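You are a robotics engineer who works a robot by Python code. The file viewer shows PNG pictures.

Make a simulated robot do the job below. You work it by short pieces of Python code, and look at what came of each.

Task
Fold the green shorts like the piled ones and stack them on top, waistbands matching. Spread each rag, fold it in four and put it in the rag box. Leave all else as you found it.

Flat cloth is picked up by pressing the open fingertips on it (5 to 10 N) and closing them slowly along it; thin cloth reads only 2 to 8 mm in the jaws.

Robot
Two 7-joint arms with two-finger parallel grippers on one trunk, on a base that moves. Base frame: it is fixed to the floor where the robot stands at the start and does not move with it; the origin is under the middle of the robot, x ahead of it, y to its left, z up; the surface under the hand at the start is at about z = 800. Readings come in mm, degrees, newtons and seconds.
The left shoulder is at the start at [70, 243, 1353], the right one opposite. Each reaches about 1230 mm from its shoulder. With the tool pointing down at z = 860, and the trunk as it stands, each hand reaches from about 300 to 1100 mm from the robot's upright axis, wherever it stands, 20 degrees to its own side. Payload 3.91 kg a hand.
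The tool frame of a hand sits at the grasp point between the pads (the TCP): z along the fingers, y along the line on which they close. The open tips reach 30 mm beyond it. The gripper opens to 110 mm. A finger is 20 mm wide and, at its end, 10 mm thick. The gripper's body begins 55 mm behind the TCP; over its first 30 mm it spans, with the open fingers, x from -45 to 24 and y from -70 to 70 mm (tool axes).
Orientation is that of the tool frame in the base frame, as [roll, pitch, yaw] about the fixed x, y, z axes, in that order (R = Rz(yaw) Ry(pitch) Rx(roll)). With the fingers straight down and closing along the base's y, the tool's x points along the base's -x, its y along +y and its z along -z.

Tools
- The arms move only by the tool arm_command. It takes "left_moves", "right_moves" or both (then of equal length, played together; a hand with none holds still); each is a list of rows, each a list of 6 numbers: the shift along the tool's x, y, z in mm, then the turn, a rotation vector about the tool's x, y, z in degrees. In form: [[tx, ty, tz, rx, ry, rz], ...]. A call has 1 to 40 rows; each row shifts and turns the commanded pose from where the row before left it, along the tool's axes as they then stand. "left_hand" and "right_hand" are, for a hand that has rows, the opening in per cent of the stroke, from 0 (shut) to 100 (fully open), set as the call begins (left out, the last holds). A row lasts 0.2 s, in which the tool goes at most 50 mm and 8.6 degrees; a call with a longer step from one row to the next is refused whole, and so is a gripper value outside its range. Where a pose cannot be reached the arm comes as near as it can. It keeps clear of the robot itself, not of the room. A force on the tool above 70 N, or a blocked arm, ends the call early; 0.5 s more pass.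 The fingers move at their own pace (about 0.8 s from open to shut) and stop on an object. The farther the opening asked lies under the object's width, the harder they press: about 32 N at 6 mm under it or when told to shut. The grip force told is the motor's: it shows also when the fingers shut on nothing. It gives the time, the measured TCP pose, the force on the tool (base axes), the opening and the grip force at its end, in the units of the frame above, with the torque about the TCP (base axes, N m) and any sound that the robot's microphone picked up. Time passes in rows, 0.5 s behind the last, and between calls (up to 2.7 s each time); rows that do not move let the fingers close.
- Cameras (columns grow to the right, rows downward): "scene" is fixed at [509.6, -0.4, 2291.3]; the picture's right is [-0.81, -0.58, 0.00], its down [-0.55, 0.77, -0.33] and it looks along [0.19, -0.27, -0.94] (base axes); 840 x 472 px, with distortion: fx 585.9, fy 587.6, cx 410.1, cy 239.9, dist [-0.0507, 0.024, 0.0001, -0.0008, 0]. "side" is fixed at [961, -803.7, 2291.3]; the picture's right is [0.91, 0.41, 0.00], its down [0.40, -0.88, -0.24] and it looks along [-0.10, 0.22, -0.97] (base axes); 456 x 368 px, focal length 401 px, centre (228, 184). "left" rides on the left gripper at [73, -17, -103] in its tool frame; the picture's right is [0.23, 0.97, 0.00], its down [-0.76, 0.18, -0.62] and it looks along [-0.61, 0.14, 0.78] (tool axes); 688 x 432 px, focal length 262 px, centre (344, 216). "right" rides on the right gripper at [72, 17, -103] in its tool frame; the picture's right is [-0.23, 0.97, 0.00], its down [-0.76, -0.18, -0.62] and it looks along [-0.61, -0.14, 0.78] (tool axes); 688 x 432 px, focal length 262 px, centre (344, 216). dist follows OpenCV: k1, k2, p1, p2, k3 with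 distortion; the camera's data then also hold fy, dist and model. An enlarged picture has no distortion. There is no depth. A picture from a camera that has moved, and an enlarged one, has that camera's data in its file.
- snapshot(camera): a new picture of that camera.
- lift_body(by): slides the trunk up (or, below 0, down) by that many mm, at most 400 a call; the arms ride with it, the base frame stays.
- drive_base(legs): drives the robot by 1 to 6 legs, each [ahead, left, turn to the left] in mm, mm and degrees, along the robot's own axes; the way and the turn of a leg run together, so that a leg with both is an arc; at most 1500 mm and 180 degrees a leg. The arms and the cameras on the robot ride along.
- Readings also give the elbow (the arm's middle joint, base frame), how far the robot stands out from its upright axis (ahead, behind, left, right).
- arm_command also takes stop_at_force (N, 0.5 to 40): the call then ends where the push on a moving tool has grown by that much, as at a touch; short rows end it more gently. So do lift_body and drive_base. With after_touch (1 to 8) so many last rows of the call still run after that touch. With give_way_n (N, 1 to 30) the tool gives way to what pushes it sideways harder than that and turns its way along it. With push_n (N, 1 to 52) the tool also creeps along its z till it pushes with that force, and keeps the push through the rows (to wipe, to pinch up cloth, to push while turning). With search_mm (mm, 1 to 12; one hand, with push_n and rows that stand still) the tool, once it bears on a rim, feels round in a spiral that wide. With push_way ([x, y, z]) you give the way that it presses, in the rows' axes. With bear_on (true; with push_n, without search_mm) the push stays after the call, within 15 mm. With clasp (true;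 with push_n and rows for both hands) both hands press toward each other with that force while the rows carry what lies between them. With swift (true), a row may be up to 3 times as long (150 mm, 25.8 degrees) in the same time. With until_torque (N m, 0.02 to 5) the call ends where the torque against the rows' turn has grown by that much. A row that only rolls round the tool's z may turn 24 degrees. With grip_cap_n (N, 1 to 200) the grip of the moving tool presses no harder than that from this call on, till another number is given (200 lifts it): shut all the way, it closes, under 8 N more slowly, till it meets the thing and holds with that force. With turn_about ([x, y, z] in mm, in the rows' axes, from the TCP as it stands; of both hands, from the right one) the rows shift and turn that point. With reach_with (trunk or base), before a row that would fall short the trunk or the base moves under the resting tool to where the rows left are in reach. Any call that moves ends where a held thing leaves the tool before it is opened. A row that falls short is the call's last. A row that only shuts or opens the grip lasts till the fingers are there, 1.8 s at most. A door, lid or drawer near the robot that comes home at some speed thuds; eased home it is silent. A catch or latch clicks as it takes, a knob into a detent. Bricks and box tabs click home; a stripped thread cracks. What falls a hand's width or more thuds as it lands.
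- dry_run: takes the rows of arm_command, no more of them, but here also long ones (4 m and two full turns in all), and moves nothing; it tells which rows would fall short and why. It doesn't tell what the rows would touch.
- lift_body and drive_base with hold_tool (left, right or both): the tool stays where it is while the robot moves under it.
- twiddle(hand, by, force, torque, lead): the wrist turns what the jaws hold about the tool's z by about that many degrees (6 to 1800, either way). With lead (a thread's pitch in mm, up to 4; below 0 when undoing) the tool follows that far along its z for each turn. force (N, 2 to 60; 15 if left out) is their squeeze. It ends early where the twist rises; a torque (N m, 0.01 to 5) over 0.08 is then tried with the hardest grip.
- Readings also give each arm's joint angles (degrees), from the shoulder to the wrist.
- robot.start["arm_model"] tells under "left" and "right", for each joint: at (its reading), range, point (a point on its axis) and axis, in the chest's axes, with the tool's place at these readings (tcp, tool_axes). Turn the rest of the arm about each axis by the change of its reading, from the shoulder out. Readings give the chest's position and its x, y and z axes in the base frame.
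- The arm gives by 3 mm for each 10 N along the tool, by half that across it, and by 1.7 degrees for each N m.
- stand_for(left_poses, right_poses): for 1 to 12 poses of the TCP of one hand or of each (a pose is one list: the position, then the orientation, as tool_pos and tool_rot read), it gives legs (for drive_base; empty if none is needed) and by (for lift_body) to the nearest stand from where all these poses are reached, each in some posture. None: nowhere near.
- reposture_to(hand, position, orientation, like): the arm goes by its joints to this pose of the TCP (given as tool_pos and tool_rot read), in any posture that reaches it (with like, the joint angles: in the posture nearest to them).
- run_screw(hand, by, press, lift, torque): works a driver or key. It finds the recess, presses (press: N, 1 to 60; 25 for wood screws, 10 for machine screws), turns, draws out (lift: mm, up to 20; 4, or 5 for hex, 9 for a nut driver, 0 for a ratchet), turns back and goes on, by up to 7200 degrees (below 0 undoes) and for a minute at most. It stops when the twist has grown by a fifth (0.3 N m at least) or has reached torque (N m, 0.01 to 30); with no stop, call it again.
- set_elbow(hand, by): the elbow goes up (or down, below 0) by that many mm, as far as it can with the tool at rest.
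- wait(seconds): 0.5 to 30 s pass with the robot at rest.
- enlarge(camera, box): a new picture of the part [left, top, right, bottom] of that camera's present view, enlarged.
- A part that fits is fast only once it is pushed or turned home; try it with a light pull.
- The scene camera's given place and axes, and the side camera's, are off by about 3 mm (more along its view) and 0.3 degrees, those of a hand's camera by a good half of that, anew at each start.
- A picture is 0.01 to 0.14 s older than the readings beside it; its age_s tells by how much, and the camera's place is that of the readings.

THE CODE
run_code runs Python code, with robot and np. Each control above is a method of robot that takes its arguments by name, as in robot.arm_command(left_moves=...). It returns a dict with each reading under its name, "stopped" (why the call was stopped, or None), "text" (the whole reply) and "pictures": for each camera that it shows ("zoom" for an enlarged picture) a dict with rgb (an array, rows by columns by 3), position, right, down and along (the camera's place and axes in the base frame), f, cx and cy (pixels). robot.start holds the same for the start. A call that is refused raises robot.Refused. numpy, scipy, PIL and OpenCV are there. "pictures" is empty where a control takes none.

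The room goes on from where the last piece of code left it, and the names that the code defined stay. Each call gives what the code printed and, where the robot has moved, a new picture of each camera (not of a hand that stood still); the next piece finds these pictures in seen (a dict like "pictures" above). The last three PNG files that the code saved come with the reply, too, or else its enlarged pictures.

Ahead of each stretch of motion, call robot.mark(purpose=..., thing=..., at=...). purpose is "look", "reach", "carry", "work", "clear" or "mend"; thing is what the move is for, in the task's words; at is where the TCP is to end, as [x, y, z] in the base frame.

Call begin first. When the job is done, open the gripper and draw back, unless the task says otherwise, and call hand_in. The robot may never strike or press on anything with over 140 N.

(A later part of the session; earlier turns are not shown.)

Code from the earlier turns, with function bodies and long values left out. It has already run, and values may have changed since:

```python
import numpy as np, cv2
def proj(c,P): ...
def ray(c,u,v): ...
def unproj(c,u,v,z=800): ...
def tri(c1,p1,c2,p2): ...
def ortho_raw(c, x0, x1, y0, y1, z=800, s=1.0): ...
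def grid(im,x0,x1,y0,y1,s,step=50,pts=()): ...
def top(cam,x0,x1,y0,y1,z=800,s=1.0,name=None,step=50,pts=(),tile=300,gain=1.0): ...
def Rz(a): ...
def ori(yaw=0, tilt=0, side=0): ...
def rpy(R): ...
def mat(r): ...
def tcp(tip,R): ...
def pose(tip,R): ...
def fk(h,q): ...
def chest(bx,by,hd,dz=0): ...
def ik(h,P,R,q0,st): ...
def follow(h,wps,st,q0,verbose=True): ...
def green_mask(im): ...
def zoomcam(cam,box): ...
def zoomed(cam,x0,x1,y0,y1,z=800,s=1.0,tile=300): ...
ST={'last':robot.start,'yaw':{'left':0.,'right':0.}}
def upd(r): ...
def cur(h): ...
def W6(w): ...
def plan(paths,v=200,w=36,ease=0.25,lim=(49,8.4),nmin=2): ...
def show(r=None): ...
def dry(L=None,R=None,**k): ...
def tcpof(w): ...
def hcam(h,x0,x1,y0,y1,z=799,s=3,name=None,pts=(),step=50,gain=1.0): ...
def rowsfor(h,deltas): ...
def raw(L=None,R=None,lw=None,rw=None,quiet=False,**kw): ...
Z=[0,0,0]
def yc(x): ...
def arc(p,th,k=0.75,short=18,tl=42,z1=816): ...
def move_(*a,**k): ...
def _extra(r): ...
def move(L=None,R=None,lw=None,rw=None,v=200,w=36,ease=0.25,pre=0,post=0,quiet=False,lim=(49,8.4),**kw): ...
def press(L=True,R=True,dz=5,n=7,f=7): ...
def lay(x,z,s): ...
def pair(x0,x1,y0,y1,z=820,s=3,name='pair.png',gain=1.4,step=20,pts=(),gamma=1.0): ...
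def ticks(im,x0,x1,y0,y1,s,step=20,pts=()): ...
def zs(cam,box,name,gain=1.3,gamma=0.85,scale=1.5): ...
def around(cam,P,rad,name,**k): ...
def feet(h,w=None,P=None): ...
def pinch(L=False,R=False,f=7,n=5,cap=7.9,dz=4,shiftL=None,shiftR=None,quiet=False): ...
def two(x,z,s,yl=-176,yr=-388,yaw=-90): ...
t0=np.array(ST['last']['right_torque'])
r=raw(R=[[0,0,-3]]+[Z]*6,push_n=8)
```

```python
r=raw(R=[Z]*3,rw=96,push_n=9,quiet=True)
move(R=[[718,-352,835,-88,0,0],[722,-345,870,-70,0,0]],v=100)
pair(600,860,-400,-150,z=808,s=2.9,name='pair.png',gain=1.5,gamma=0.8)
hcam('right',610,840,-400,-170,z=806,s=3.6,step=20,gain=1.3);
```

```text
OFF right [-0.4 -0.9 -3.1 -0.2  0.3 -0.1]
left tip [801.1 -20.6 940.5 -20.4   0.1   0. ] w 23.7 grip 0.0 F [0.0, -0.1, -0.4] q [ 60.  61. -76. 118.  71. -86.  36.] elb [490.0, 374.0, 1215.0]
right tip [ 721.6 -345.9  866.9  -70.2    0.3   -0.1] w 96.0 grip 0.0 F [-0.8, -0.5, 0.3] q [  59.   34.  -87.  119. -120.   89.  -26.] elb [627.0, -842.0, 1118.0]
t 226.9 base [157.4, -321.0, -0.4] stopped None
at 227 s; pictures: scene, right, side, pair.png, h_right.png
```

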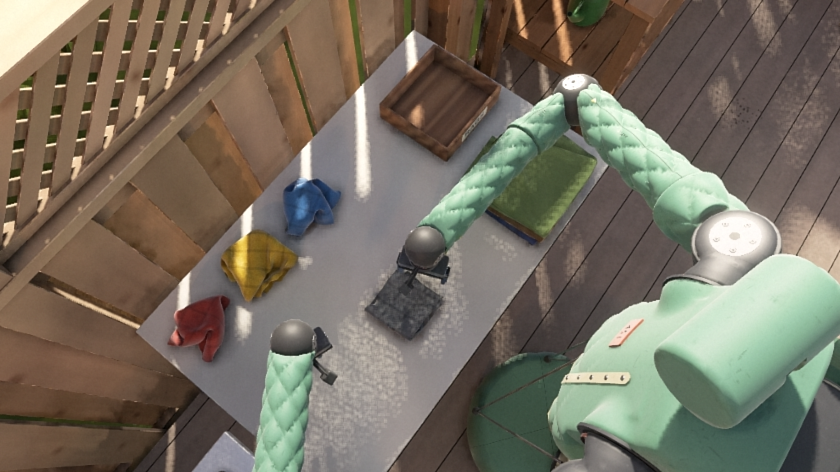

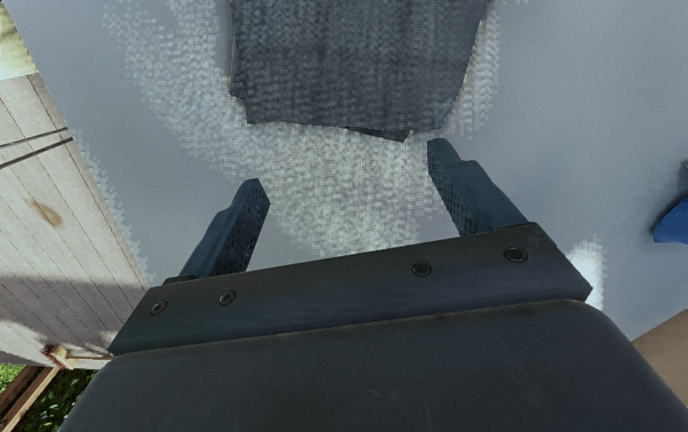

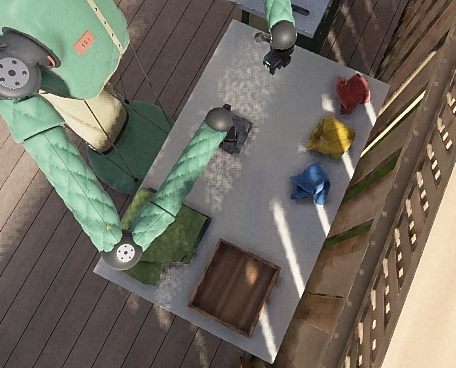

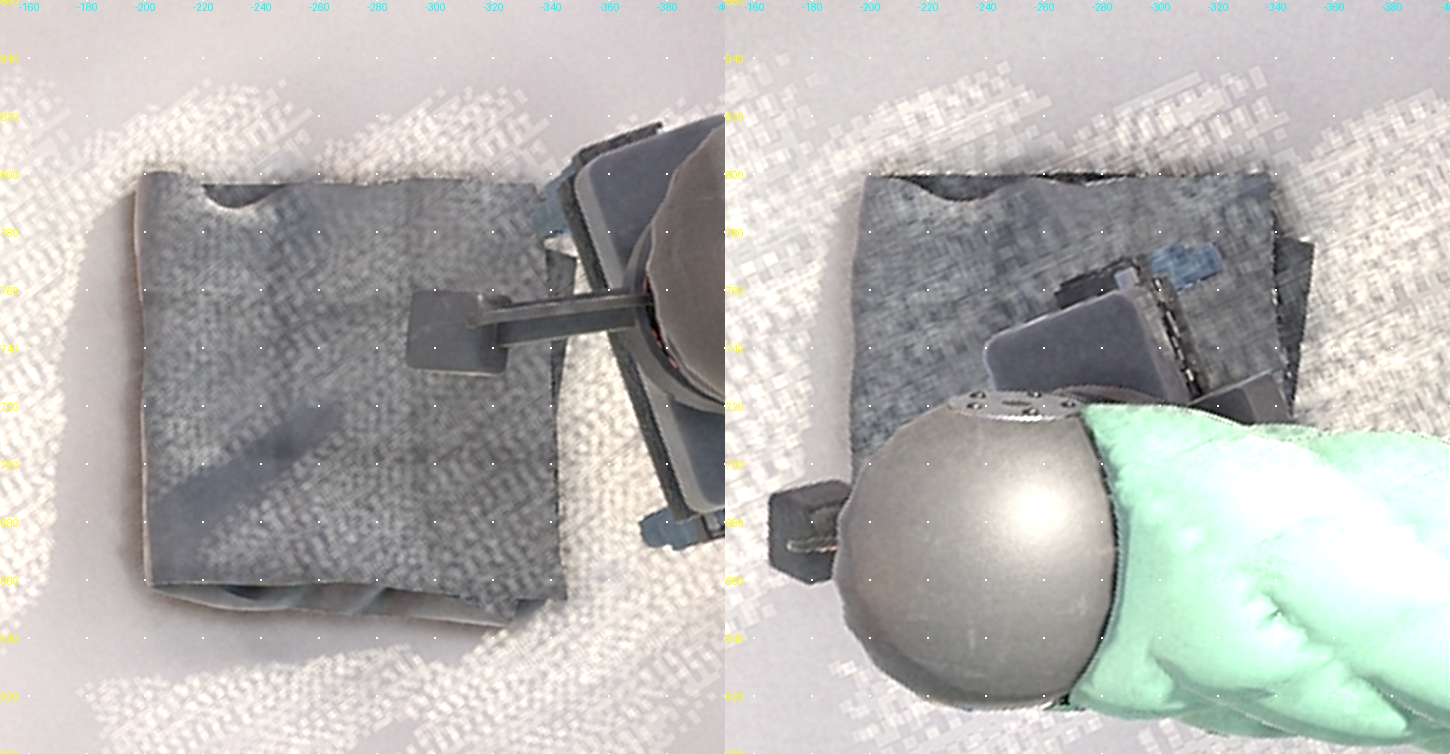

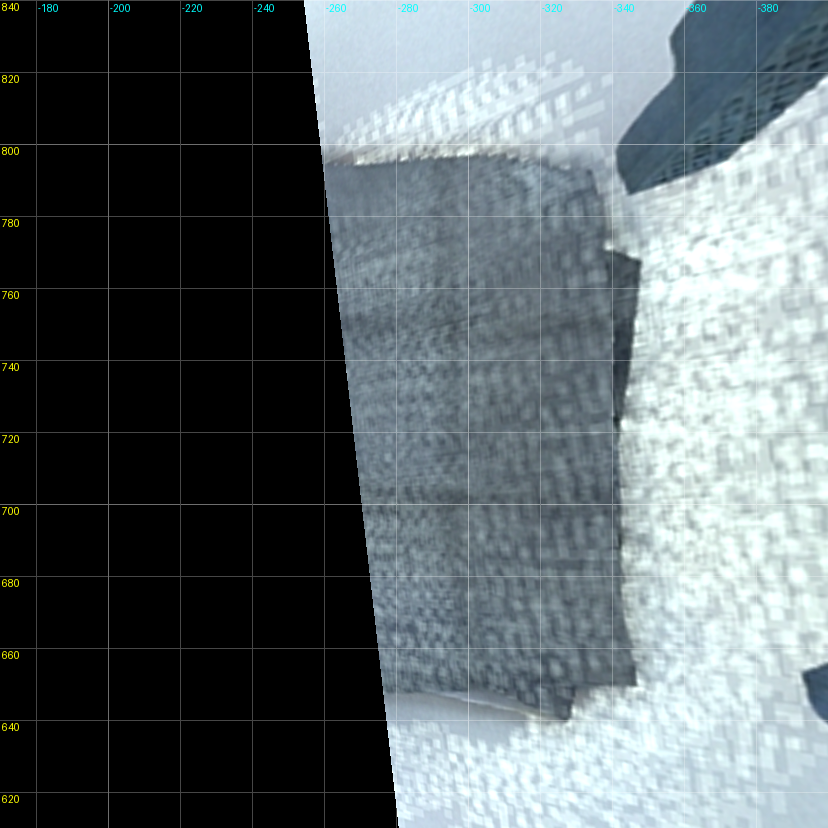

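```python
robot.mark(purpose='reach',thing='grey rag',at=tcpof([724,-270,804,0,0,0]))
move(R=[[724,-290,850,-20,0,0],[724,-270,830,0,0,0],[724,-270,814,0,0,0]],rw=52,v=120,w=40,quiet=True)
pinch(R=True,f=8,dz=5,quiet=True); print(ST['last']['right_width'],ST['last']['right_torque'])
if ST['last']['right_width']>3:
    robot.mark(purpose='carry',thing='grey rag',at=tcpof([990,-762,815,-1.5,0,0]))
    move(R=[[730,-275,870,0,0,0],[780,-360,950,0,0,0]],rw=0,grip_cap_n=30,pre=1,v=130)
cR=zs('right',[160,0,520,260],'z1.png',gain=1.3)
cC=around('scene',[[780,-360,950],[780,-360,880]],100,'z2.png',gain=1.5,scale=1.2)
```

```text
pressed [('right', np.float64(803.5), [-0.3, -0.9, 7.7])]
12.8 [0.04, -0.02, 0.01]
left tip [801.2 -20.  940.2 -20.4   0.1   0.1] w 23.7 grip 0.0 F [0.2, 0.0, -0.3] q [ 60.  61. -76. 118.  71. -86.  36.] elb [490.0, 375.0, 1215.0]
right tip [ 779.3 -360.2  948.1   -0.     0.     0. ] w 10.2 grip 27.0 F [-0.5, -0.6, 0.1] q [  74.   36.  -93.  117. -108.   85.  -97.] elb [669.0, -850.0, 1229.0]
t 238.2 base [157.4, -321.0, -0.4] stopped None
at 239 s; pictures: scene, right, side, z1.png, z2.png
```

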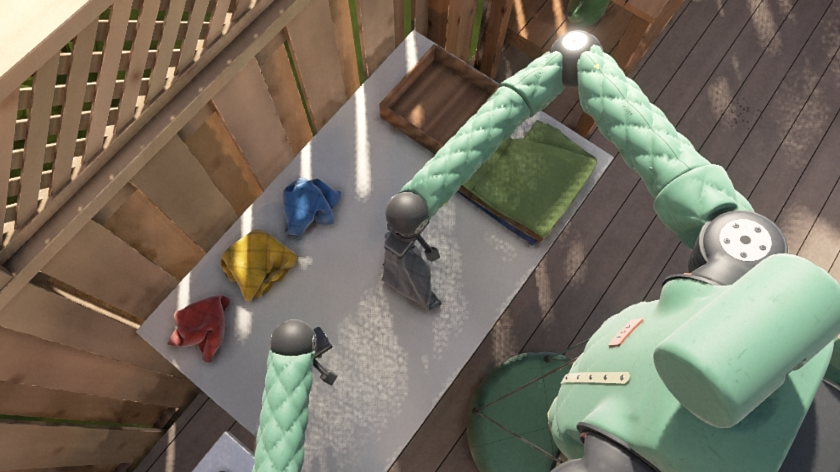

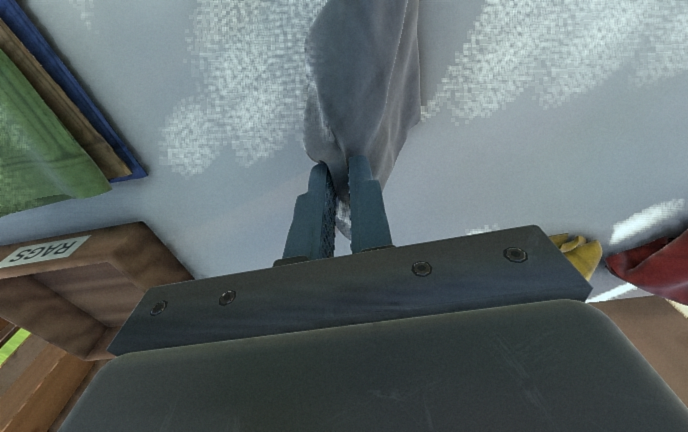

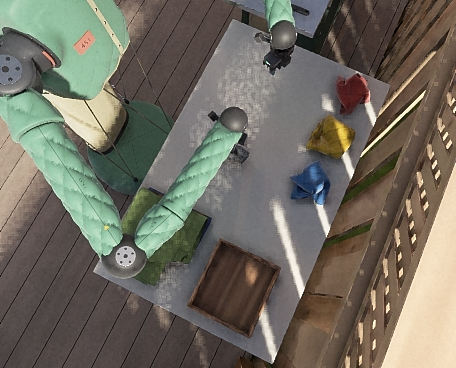

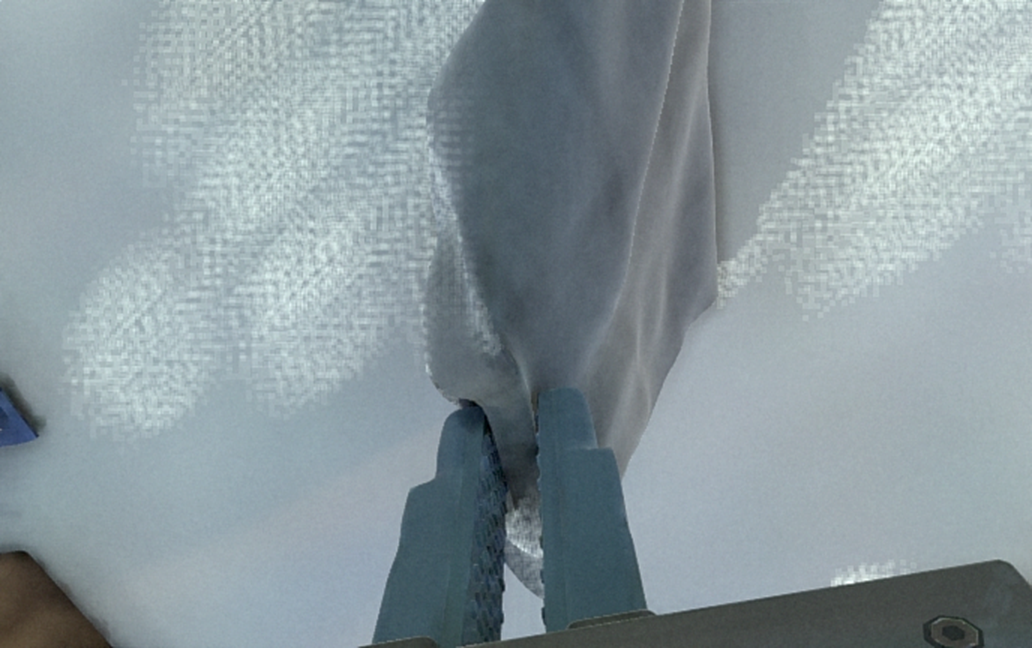

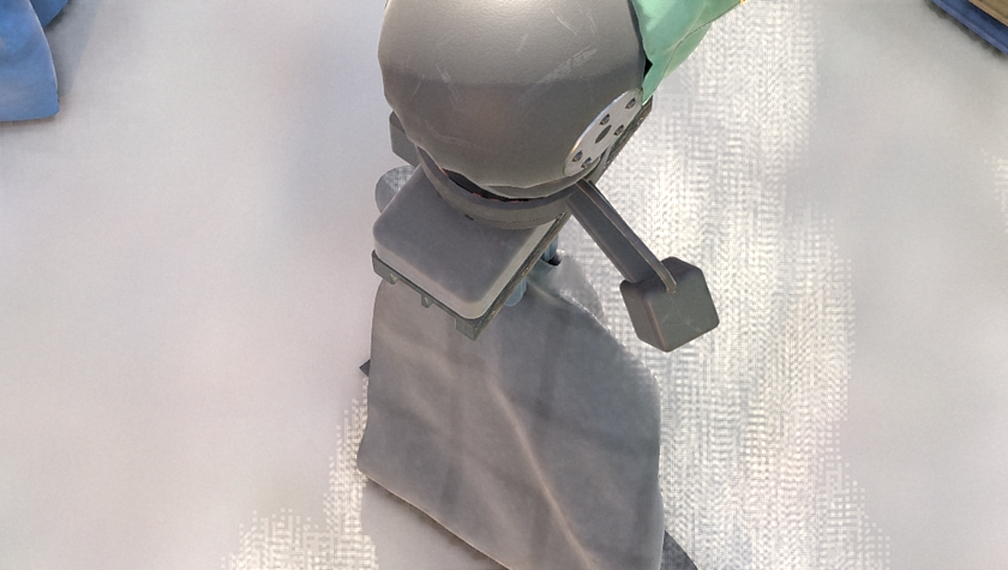

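```python
cC=zs('scene',[360,215,470,325],'z1.png',gain=1.5,scale=1.6)
cS=zs('side',[195,110,265,185],'z2.png',gain=1.6,scale=2.2)
cL=zs('left',[0,0,200,170],'z3.png',gain=1.3,scale=1.3)
```

```text
at 239 s; pictures: z1.png, z2.png, z3.png
```

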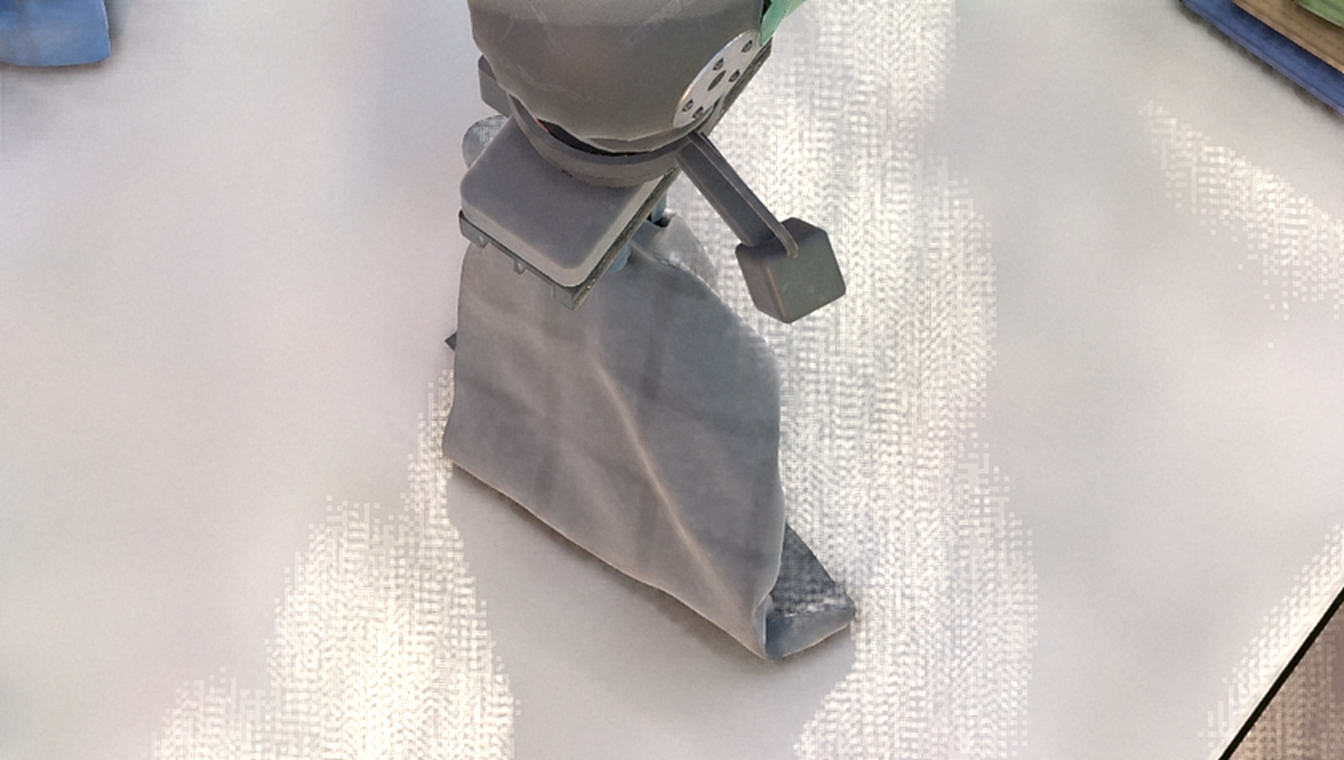

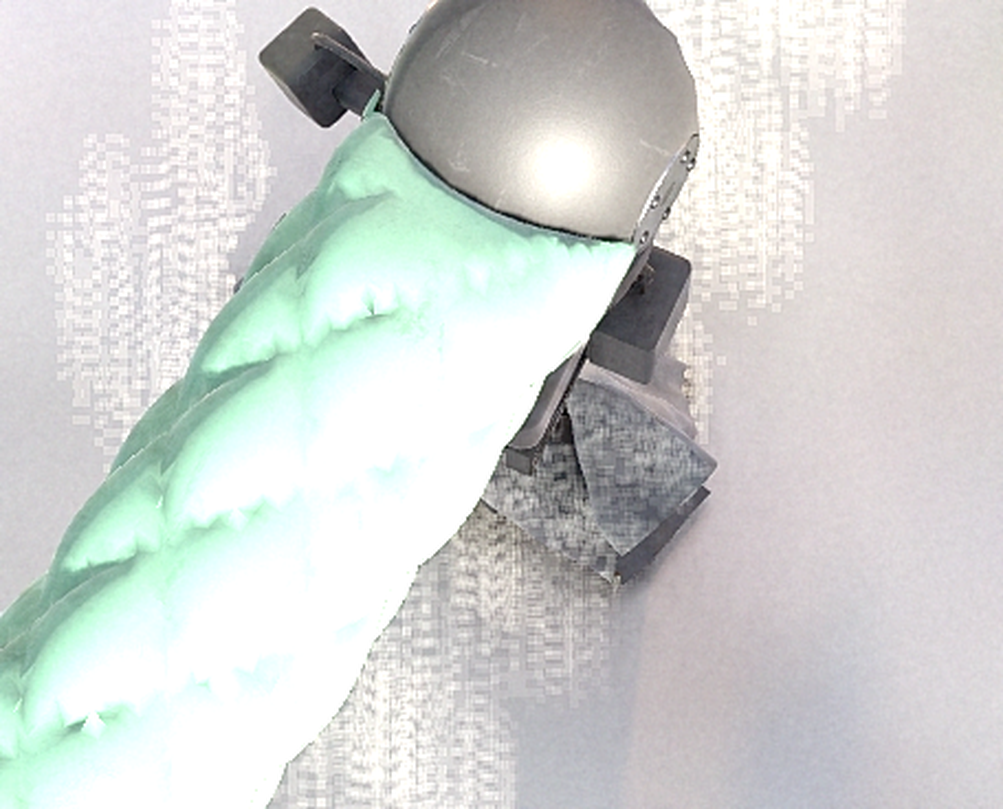

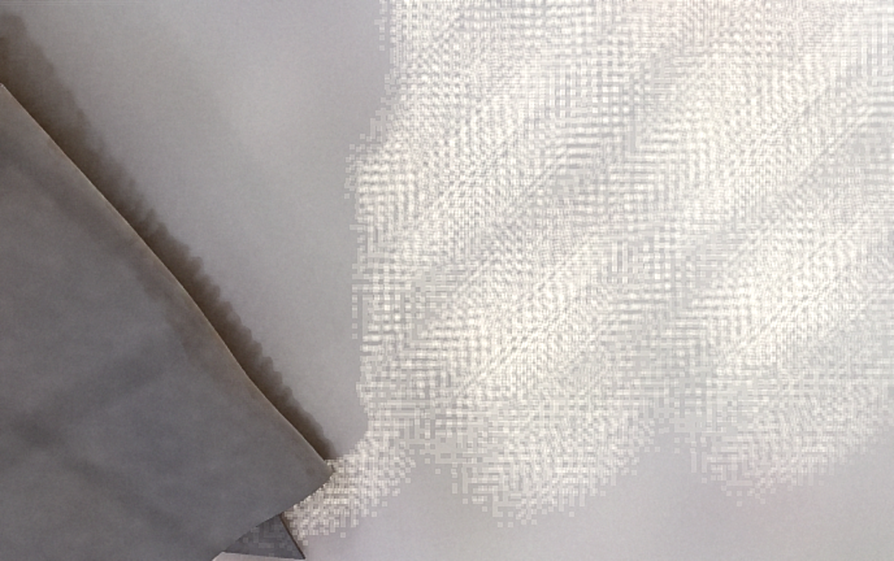

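```python
print('near end corner',unproj(cC,856,615,805),'near bend',unproj(cC,770,658,808),'far bend',unproj(cC,445,455,815),'far corner',unproj(cC,445,341,802))
print('side corners',unproj(cS,710,490,802),unproj(cS,617,585,802))
for z in (920,900,880): print(unproj(cS,717,465,z),unproj(cS,622,553,z))
print(tri(cC,(445,455),cL,(330,465)), tri(cC,(445,341),cL,(303,557)))
```

```text
near end corner [ 647.16 -327.89  805.  ] near bend [ 663.58 -295.11  808.  ] far bend [ 807.05 -285.81  815.  ] far corner [ 836.63 -324.61  802.  ]
side corners [ 838.02 -324.54  802.  ] [ 822.01 -371.11  802.  ]
[ 846.45 -353.07  920.  ] [ 830.11 -394.13  920.  ]
[ 844.77 -346.59  900.  ] [ 828.19 -388.24  900.  ]
[ 843.08 -340.1   880.  ] [ 826.27 -382.35  880.  ]
(array([ 807.95, -288.99,  799.21]), np.float64(4.414552727866436)) (array([ 837.45, -326.05,  795.74]), np.float64(1.07705097475239))
at 239 s; pictures: none, as the robot has not moved
```

```python
pair(620,880,-440,-240,z=802,s=3.6,name='pair.png',gain=1.6,gamma=0.8)
cR=zs('right',[240,0,480,260],'z1.png',gain=1.5,scale=1.8)
hcam('left',640,900,-400,-220,z=802,s=3.5,step=20,gain=1.3);
```

```text
at 239 s; pictures: pair.png, z1.png, h_left.png
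```

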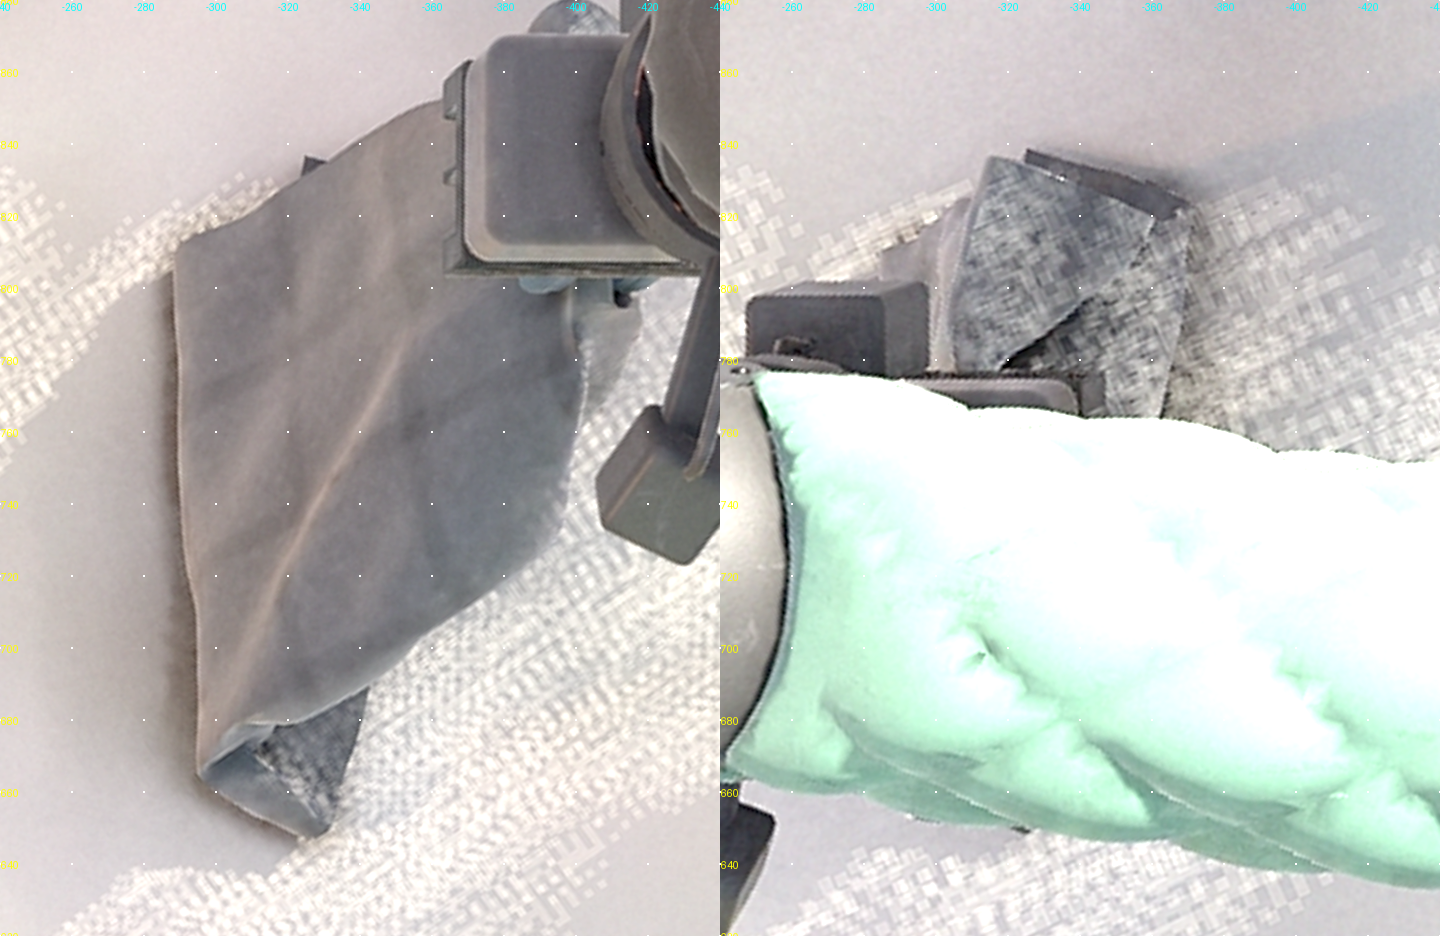

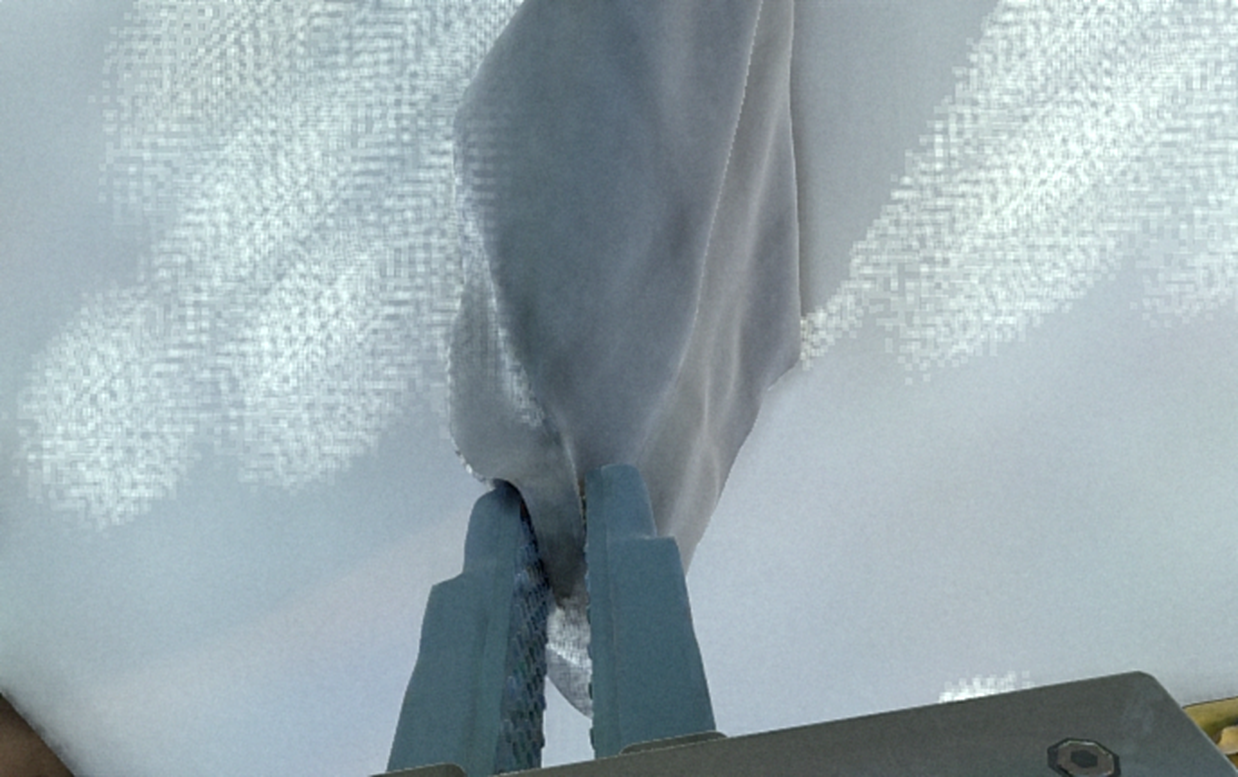

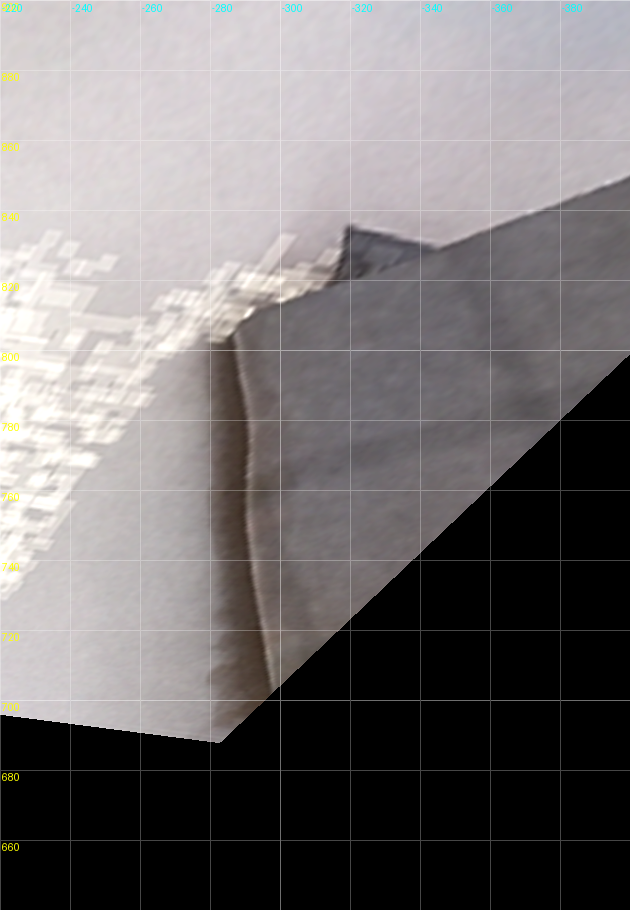

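```python
robot.mark(purpose='mend',thing='grey rag',at=tcpof([775,-345,1035,0,0,0]))
move(R=[[775,-345,1035,0,0,-10]],v=110)
cC=around('scene',[[775,-345,1035],[775,-345,820]],110,'z1.png',gain=1.5,scale=1.4)
cS=around('side',[[775,-345,1035],[775,-345,820]],110,'z2.png',gain=1.6,scale=2.2)
cL=zs('left',[0,0,200,170],'z3.png',gain=1.3,scale=1.3)
```

```text
left tip [801.2 -20.2 940.2 -20.4   0.1   0.1] w 23.7 grip 0.1 F [0.1, 0.0, -0.3] q [ 60.  61. -76. 118.  71. -86.  36.] elb [490.0, 375.0, 1215.0]
right tip [ 775.4 -345.2 1034.5   -0.    -0.1  -10. ] w 10.2 grip 27.7 F [-0.7, -0.7, 0.3] q [  76.   39.  -86.  121. -101.   81.  -98.] elb [659.0, -875.0, 1252.0]
t 240.3 base [157.4, -321.0, -0.4] stopped None
at 242 s; pictures: scene, right, side, z1.png, z2.png, z3.png
```

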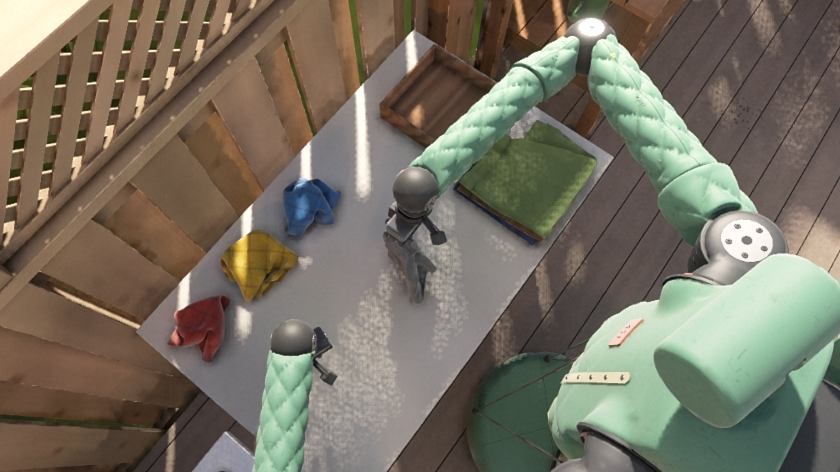

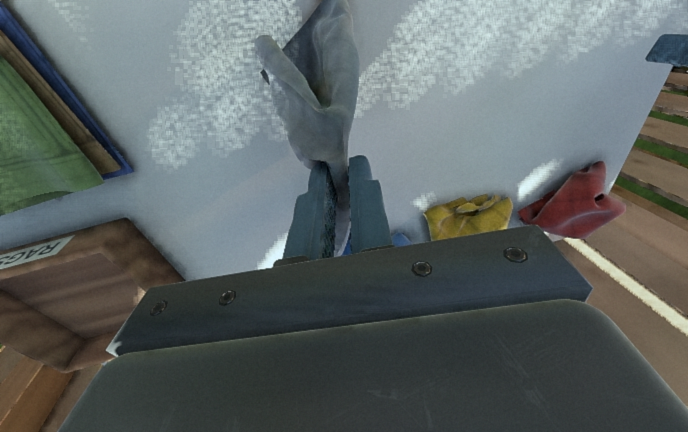

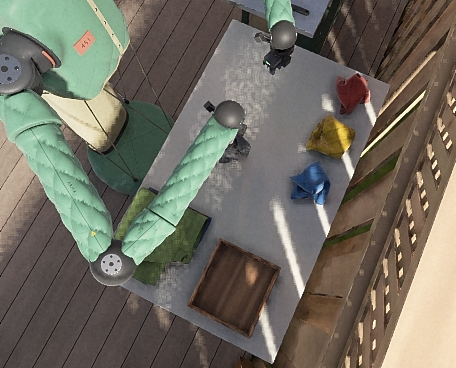

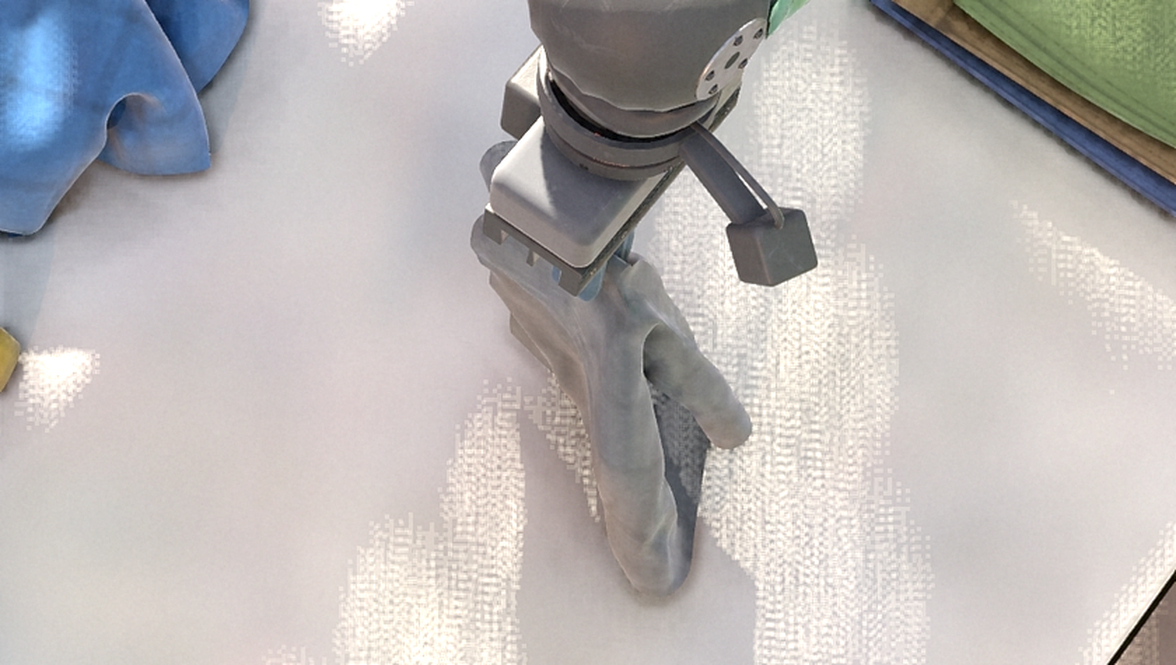

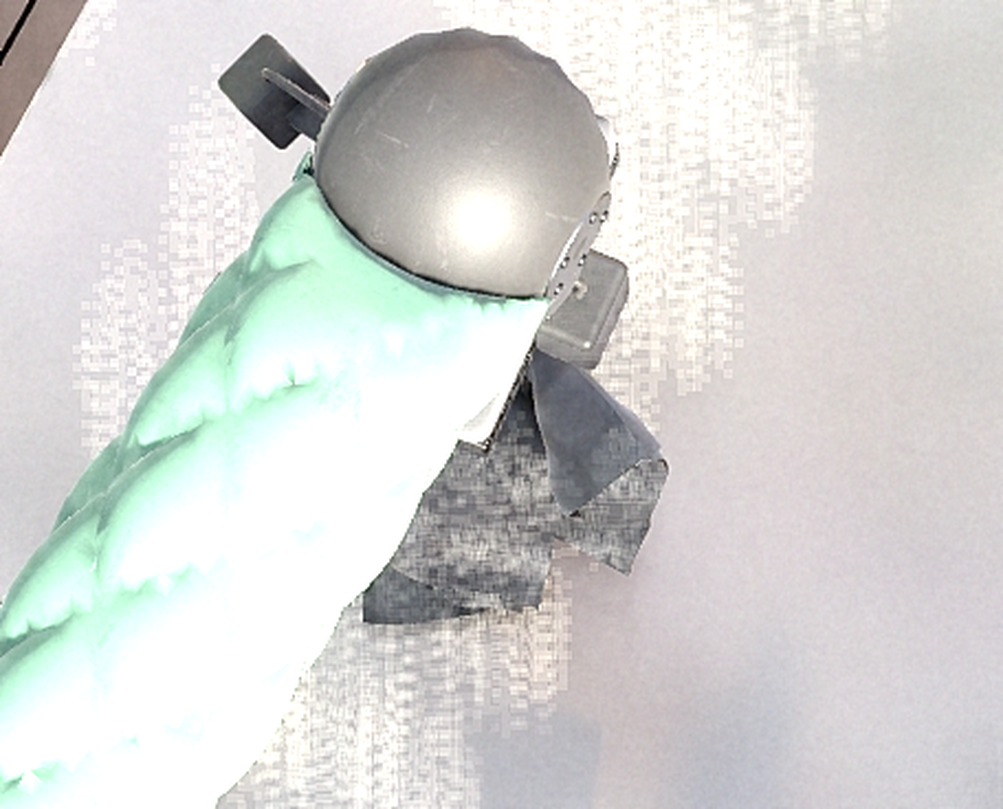

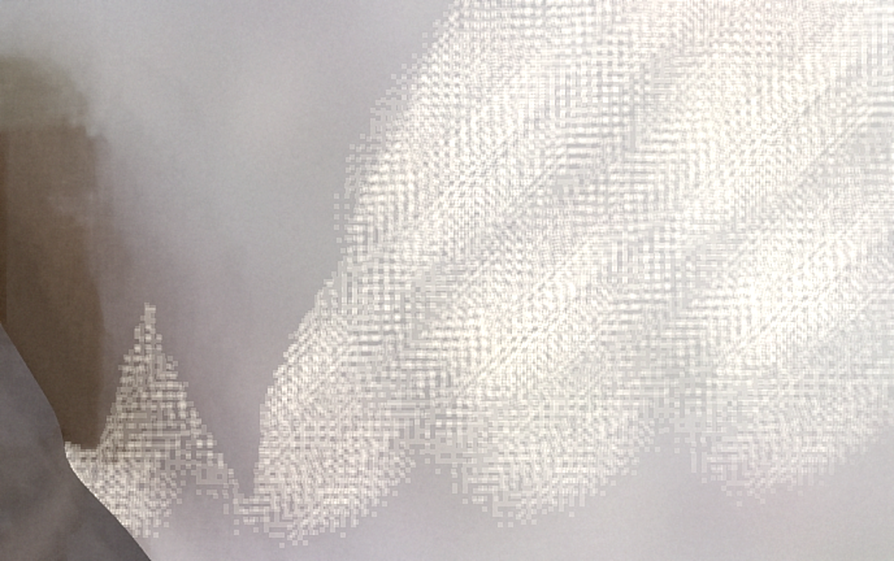

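```python
show()
pair(540,1240,-560,240,z=801,s=1.0)
```

```text
left tip [801.2 -20.2 940.2 -20.4   0.1   0.1] w 23.7 grip 0.1 F [0.1, 0.0, -0.3] q [ 60.  61. -76. 118.  71. -86.  36.] elb [490.0, 375.0, 1215.0]
right tip [ 775.4 -345.2 1034.5   -0.    -0.1  -10. ] w 10.2 grip 27.7 F [-0.7, -0.7, 0.3] q [  76.   39.  -86.  121. -101.   81.  -98.] elb [659.0, -875.0, 1252.0]
t 240.3 base [157.4, -321.0, -0.4] stopped None
at 243 s; pictures: pair.png
```

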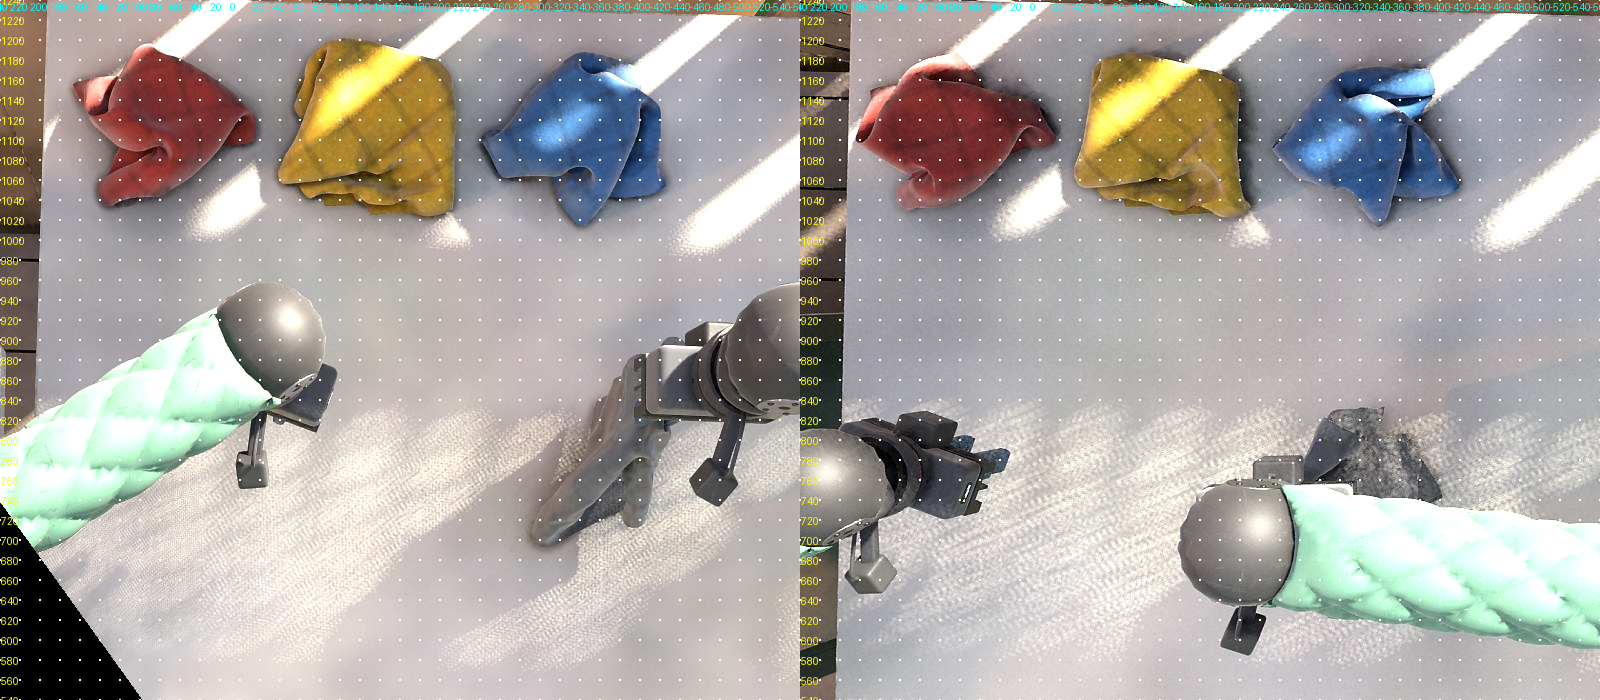

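```python
c1=around('scene',[[775,-345,1030],[700,-300,800],[810,-350,800]],60,'a.png',gain=1.6,gamma=0.75)
cr=zs('right',[0,0,688,432],'b.png',gain=1.6,gamma=0.75,scale=1.5)
cl=zs('left',[344,0,688,432],'c.png',gain=1.6,gamma=0.75,scale=1.2)
```

```text
at 243 s; pictures: a.png, b.png, c.png
```

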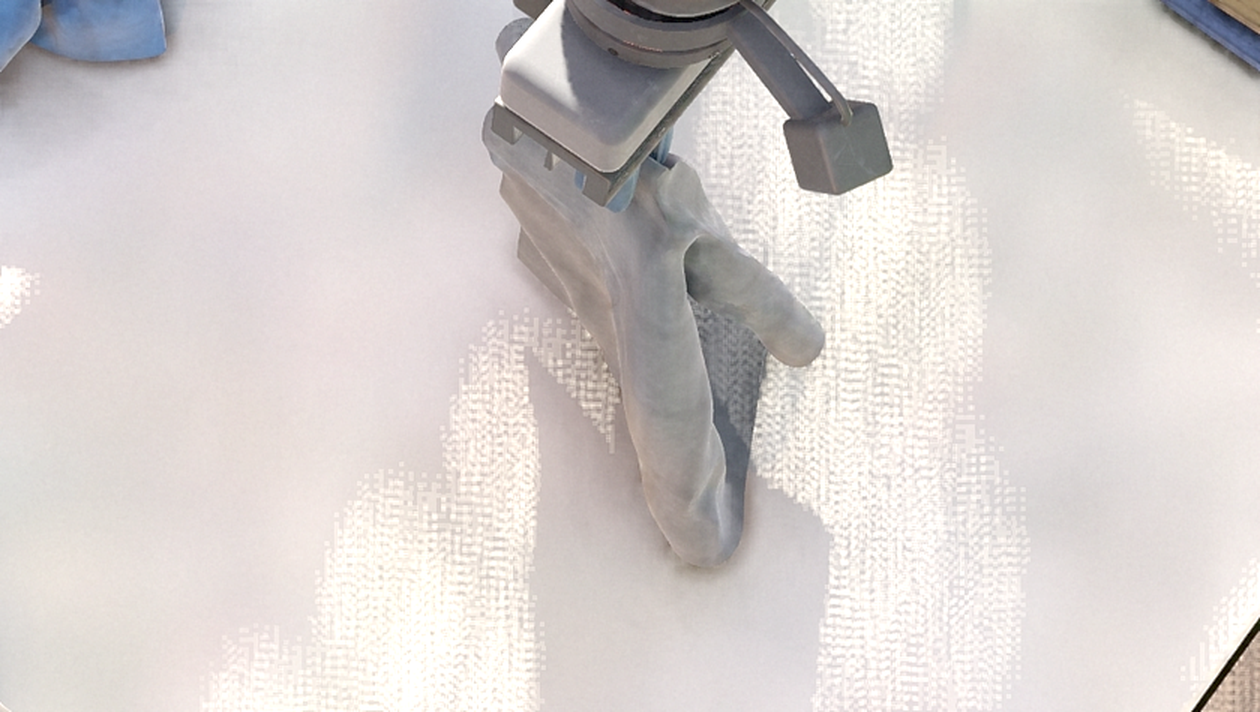

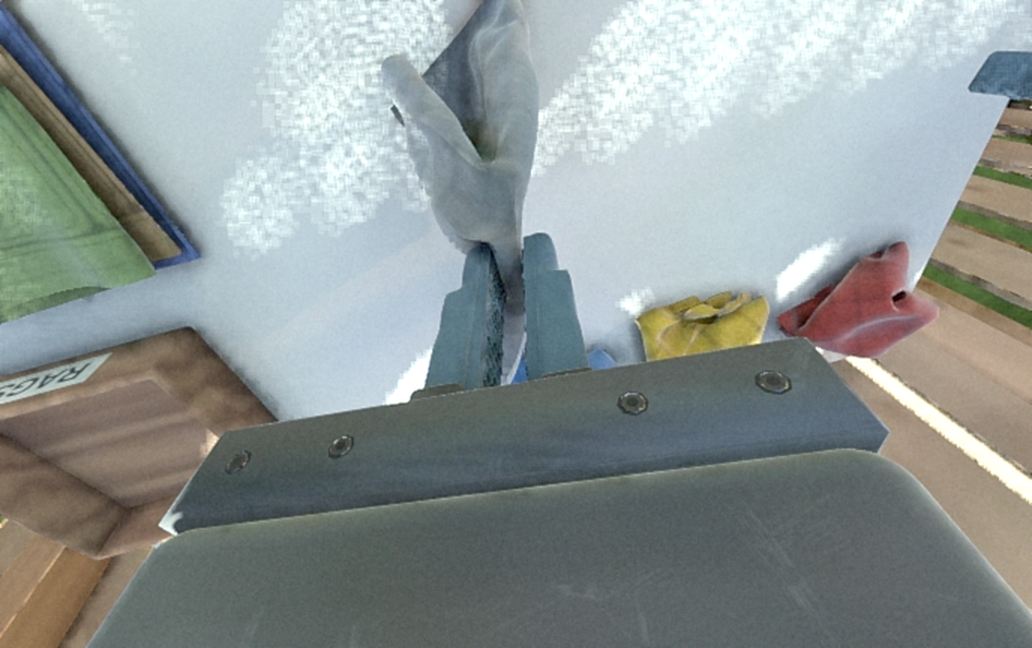

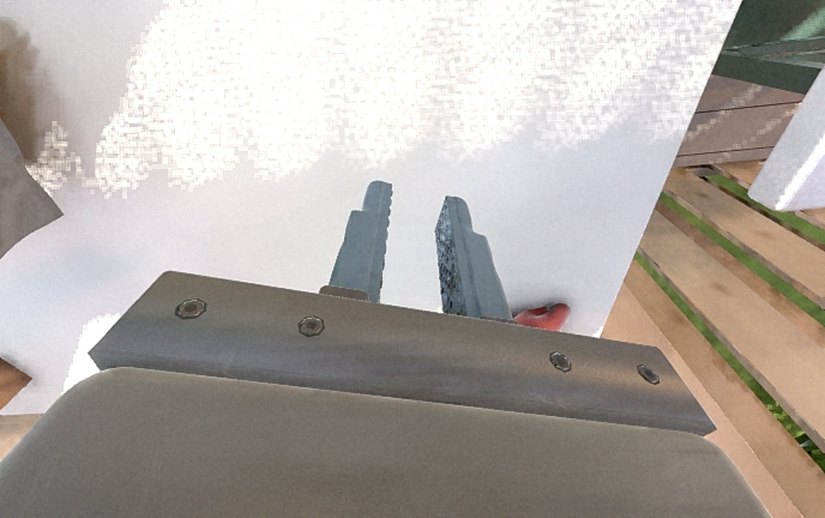

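```python
cl=zs('left',[0,0,200,260],'c.png',gain=1.6,gamma=0.75,scale=1.2)
c2=around('side',[[775,-345,1030],[700,-300,800],[810,-380,800]],60,'a.png',gain=1.6,gamma=0.75)
cr=zs('right',[220,0,420,200],'b.png',gain=1.5,gamma=0.8,scale=1.5)
```

```text
at 243 s; pictures: c.png, a.png, b.png
```

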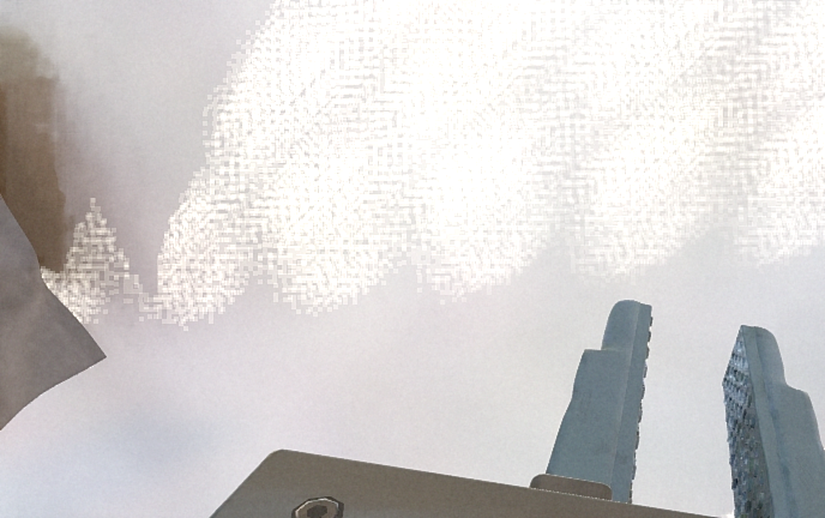

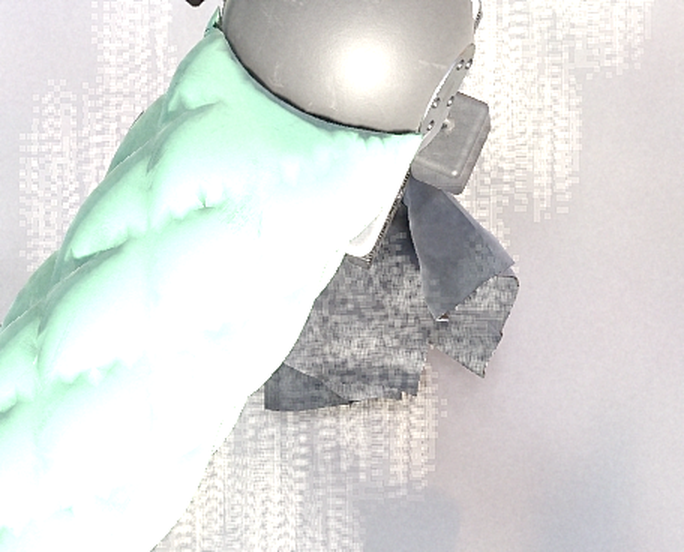

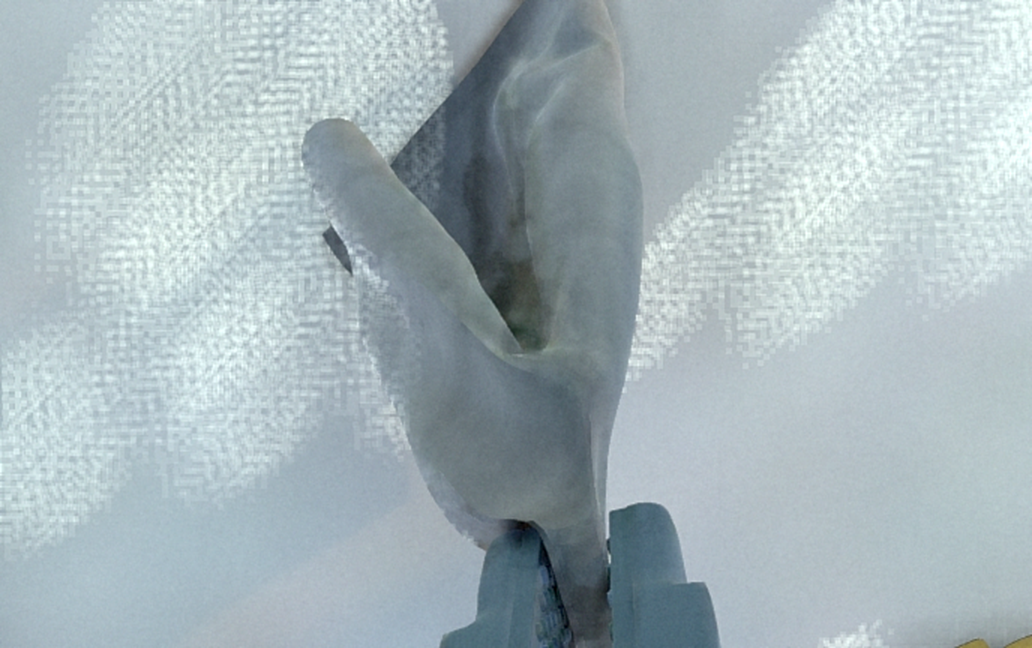

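```python
Rw=[[775,-270,990,0,0,-15],[772,-190,915,0,0,-18],[770,-130,850,0,0,-15],[770,-95,818,0,0,-10]]
Lw=[[795,20,950,-20,0,0],[790,60,960,-20,0,0],[785,90,965,-20,0,0],[780,110,965,-20,0,0]]
robot.mark(purpose='mend',thing='grey rag',at=tcpof(Rw[-1]))
move(L=Lw,R=Rw,v=160)
pair(560,1000,-480,60,z=803,s=1.7,gain=1.5,gamma=0.8)
```

```text
left tip [779.1 110.2 965.5 -19.9  -0.1  -0.3] w 23.7 grip 0.0 F [0.2, 0.0, -0.4] q [ 58.  74. -73. 119.  75. -82.  25.] elb [394.0, 429.0, 1267.0]
right tip [769.8 -95.4 817.7  -0.1   0.1 -10.2] w 10.2 grip 27.2 F [-0.8, -1.0, 0.9] q [  64.   11.  -96.   96. -116.   72.  -92.] elb [710.0, -630.0, 1119.0]
t 245.6 base [157.4, -321.0, -0.4] stopped None
at 246 s; pictures: scene, right, left, side, pair.png
```

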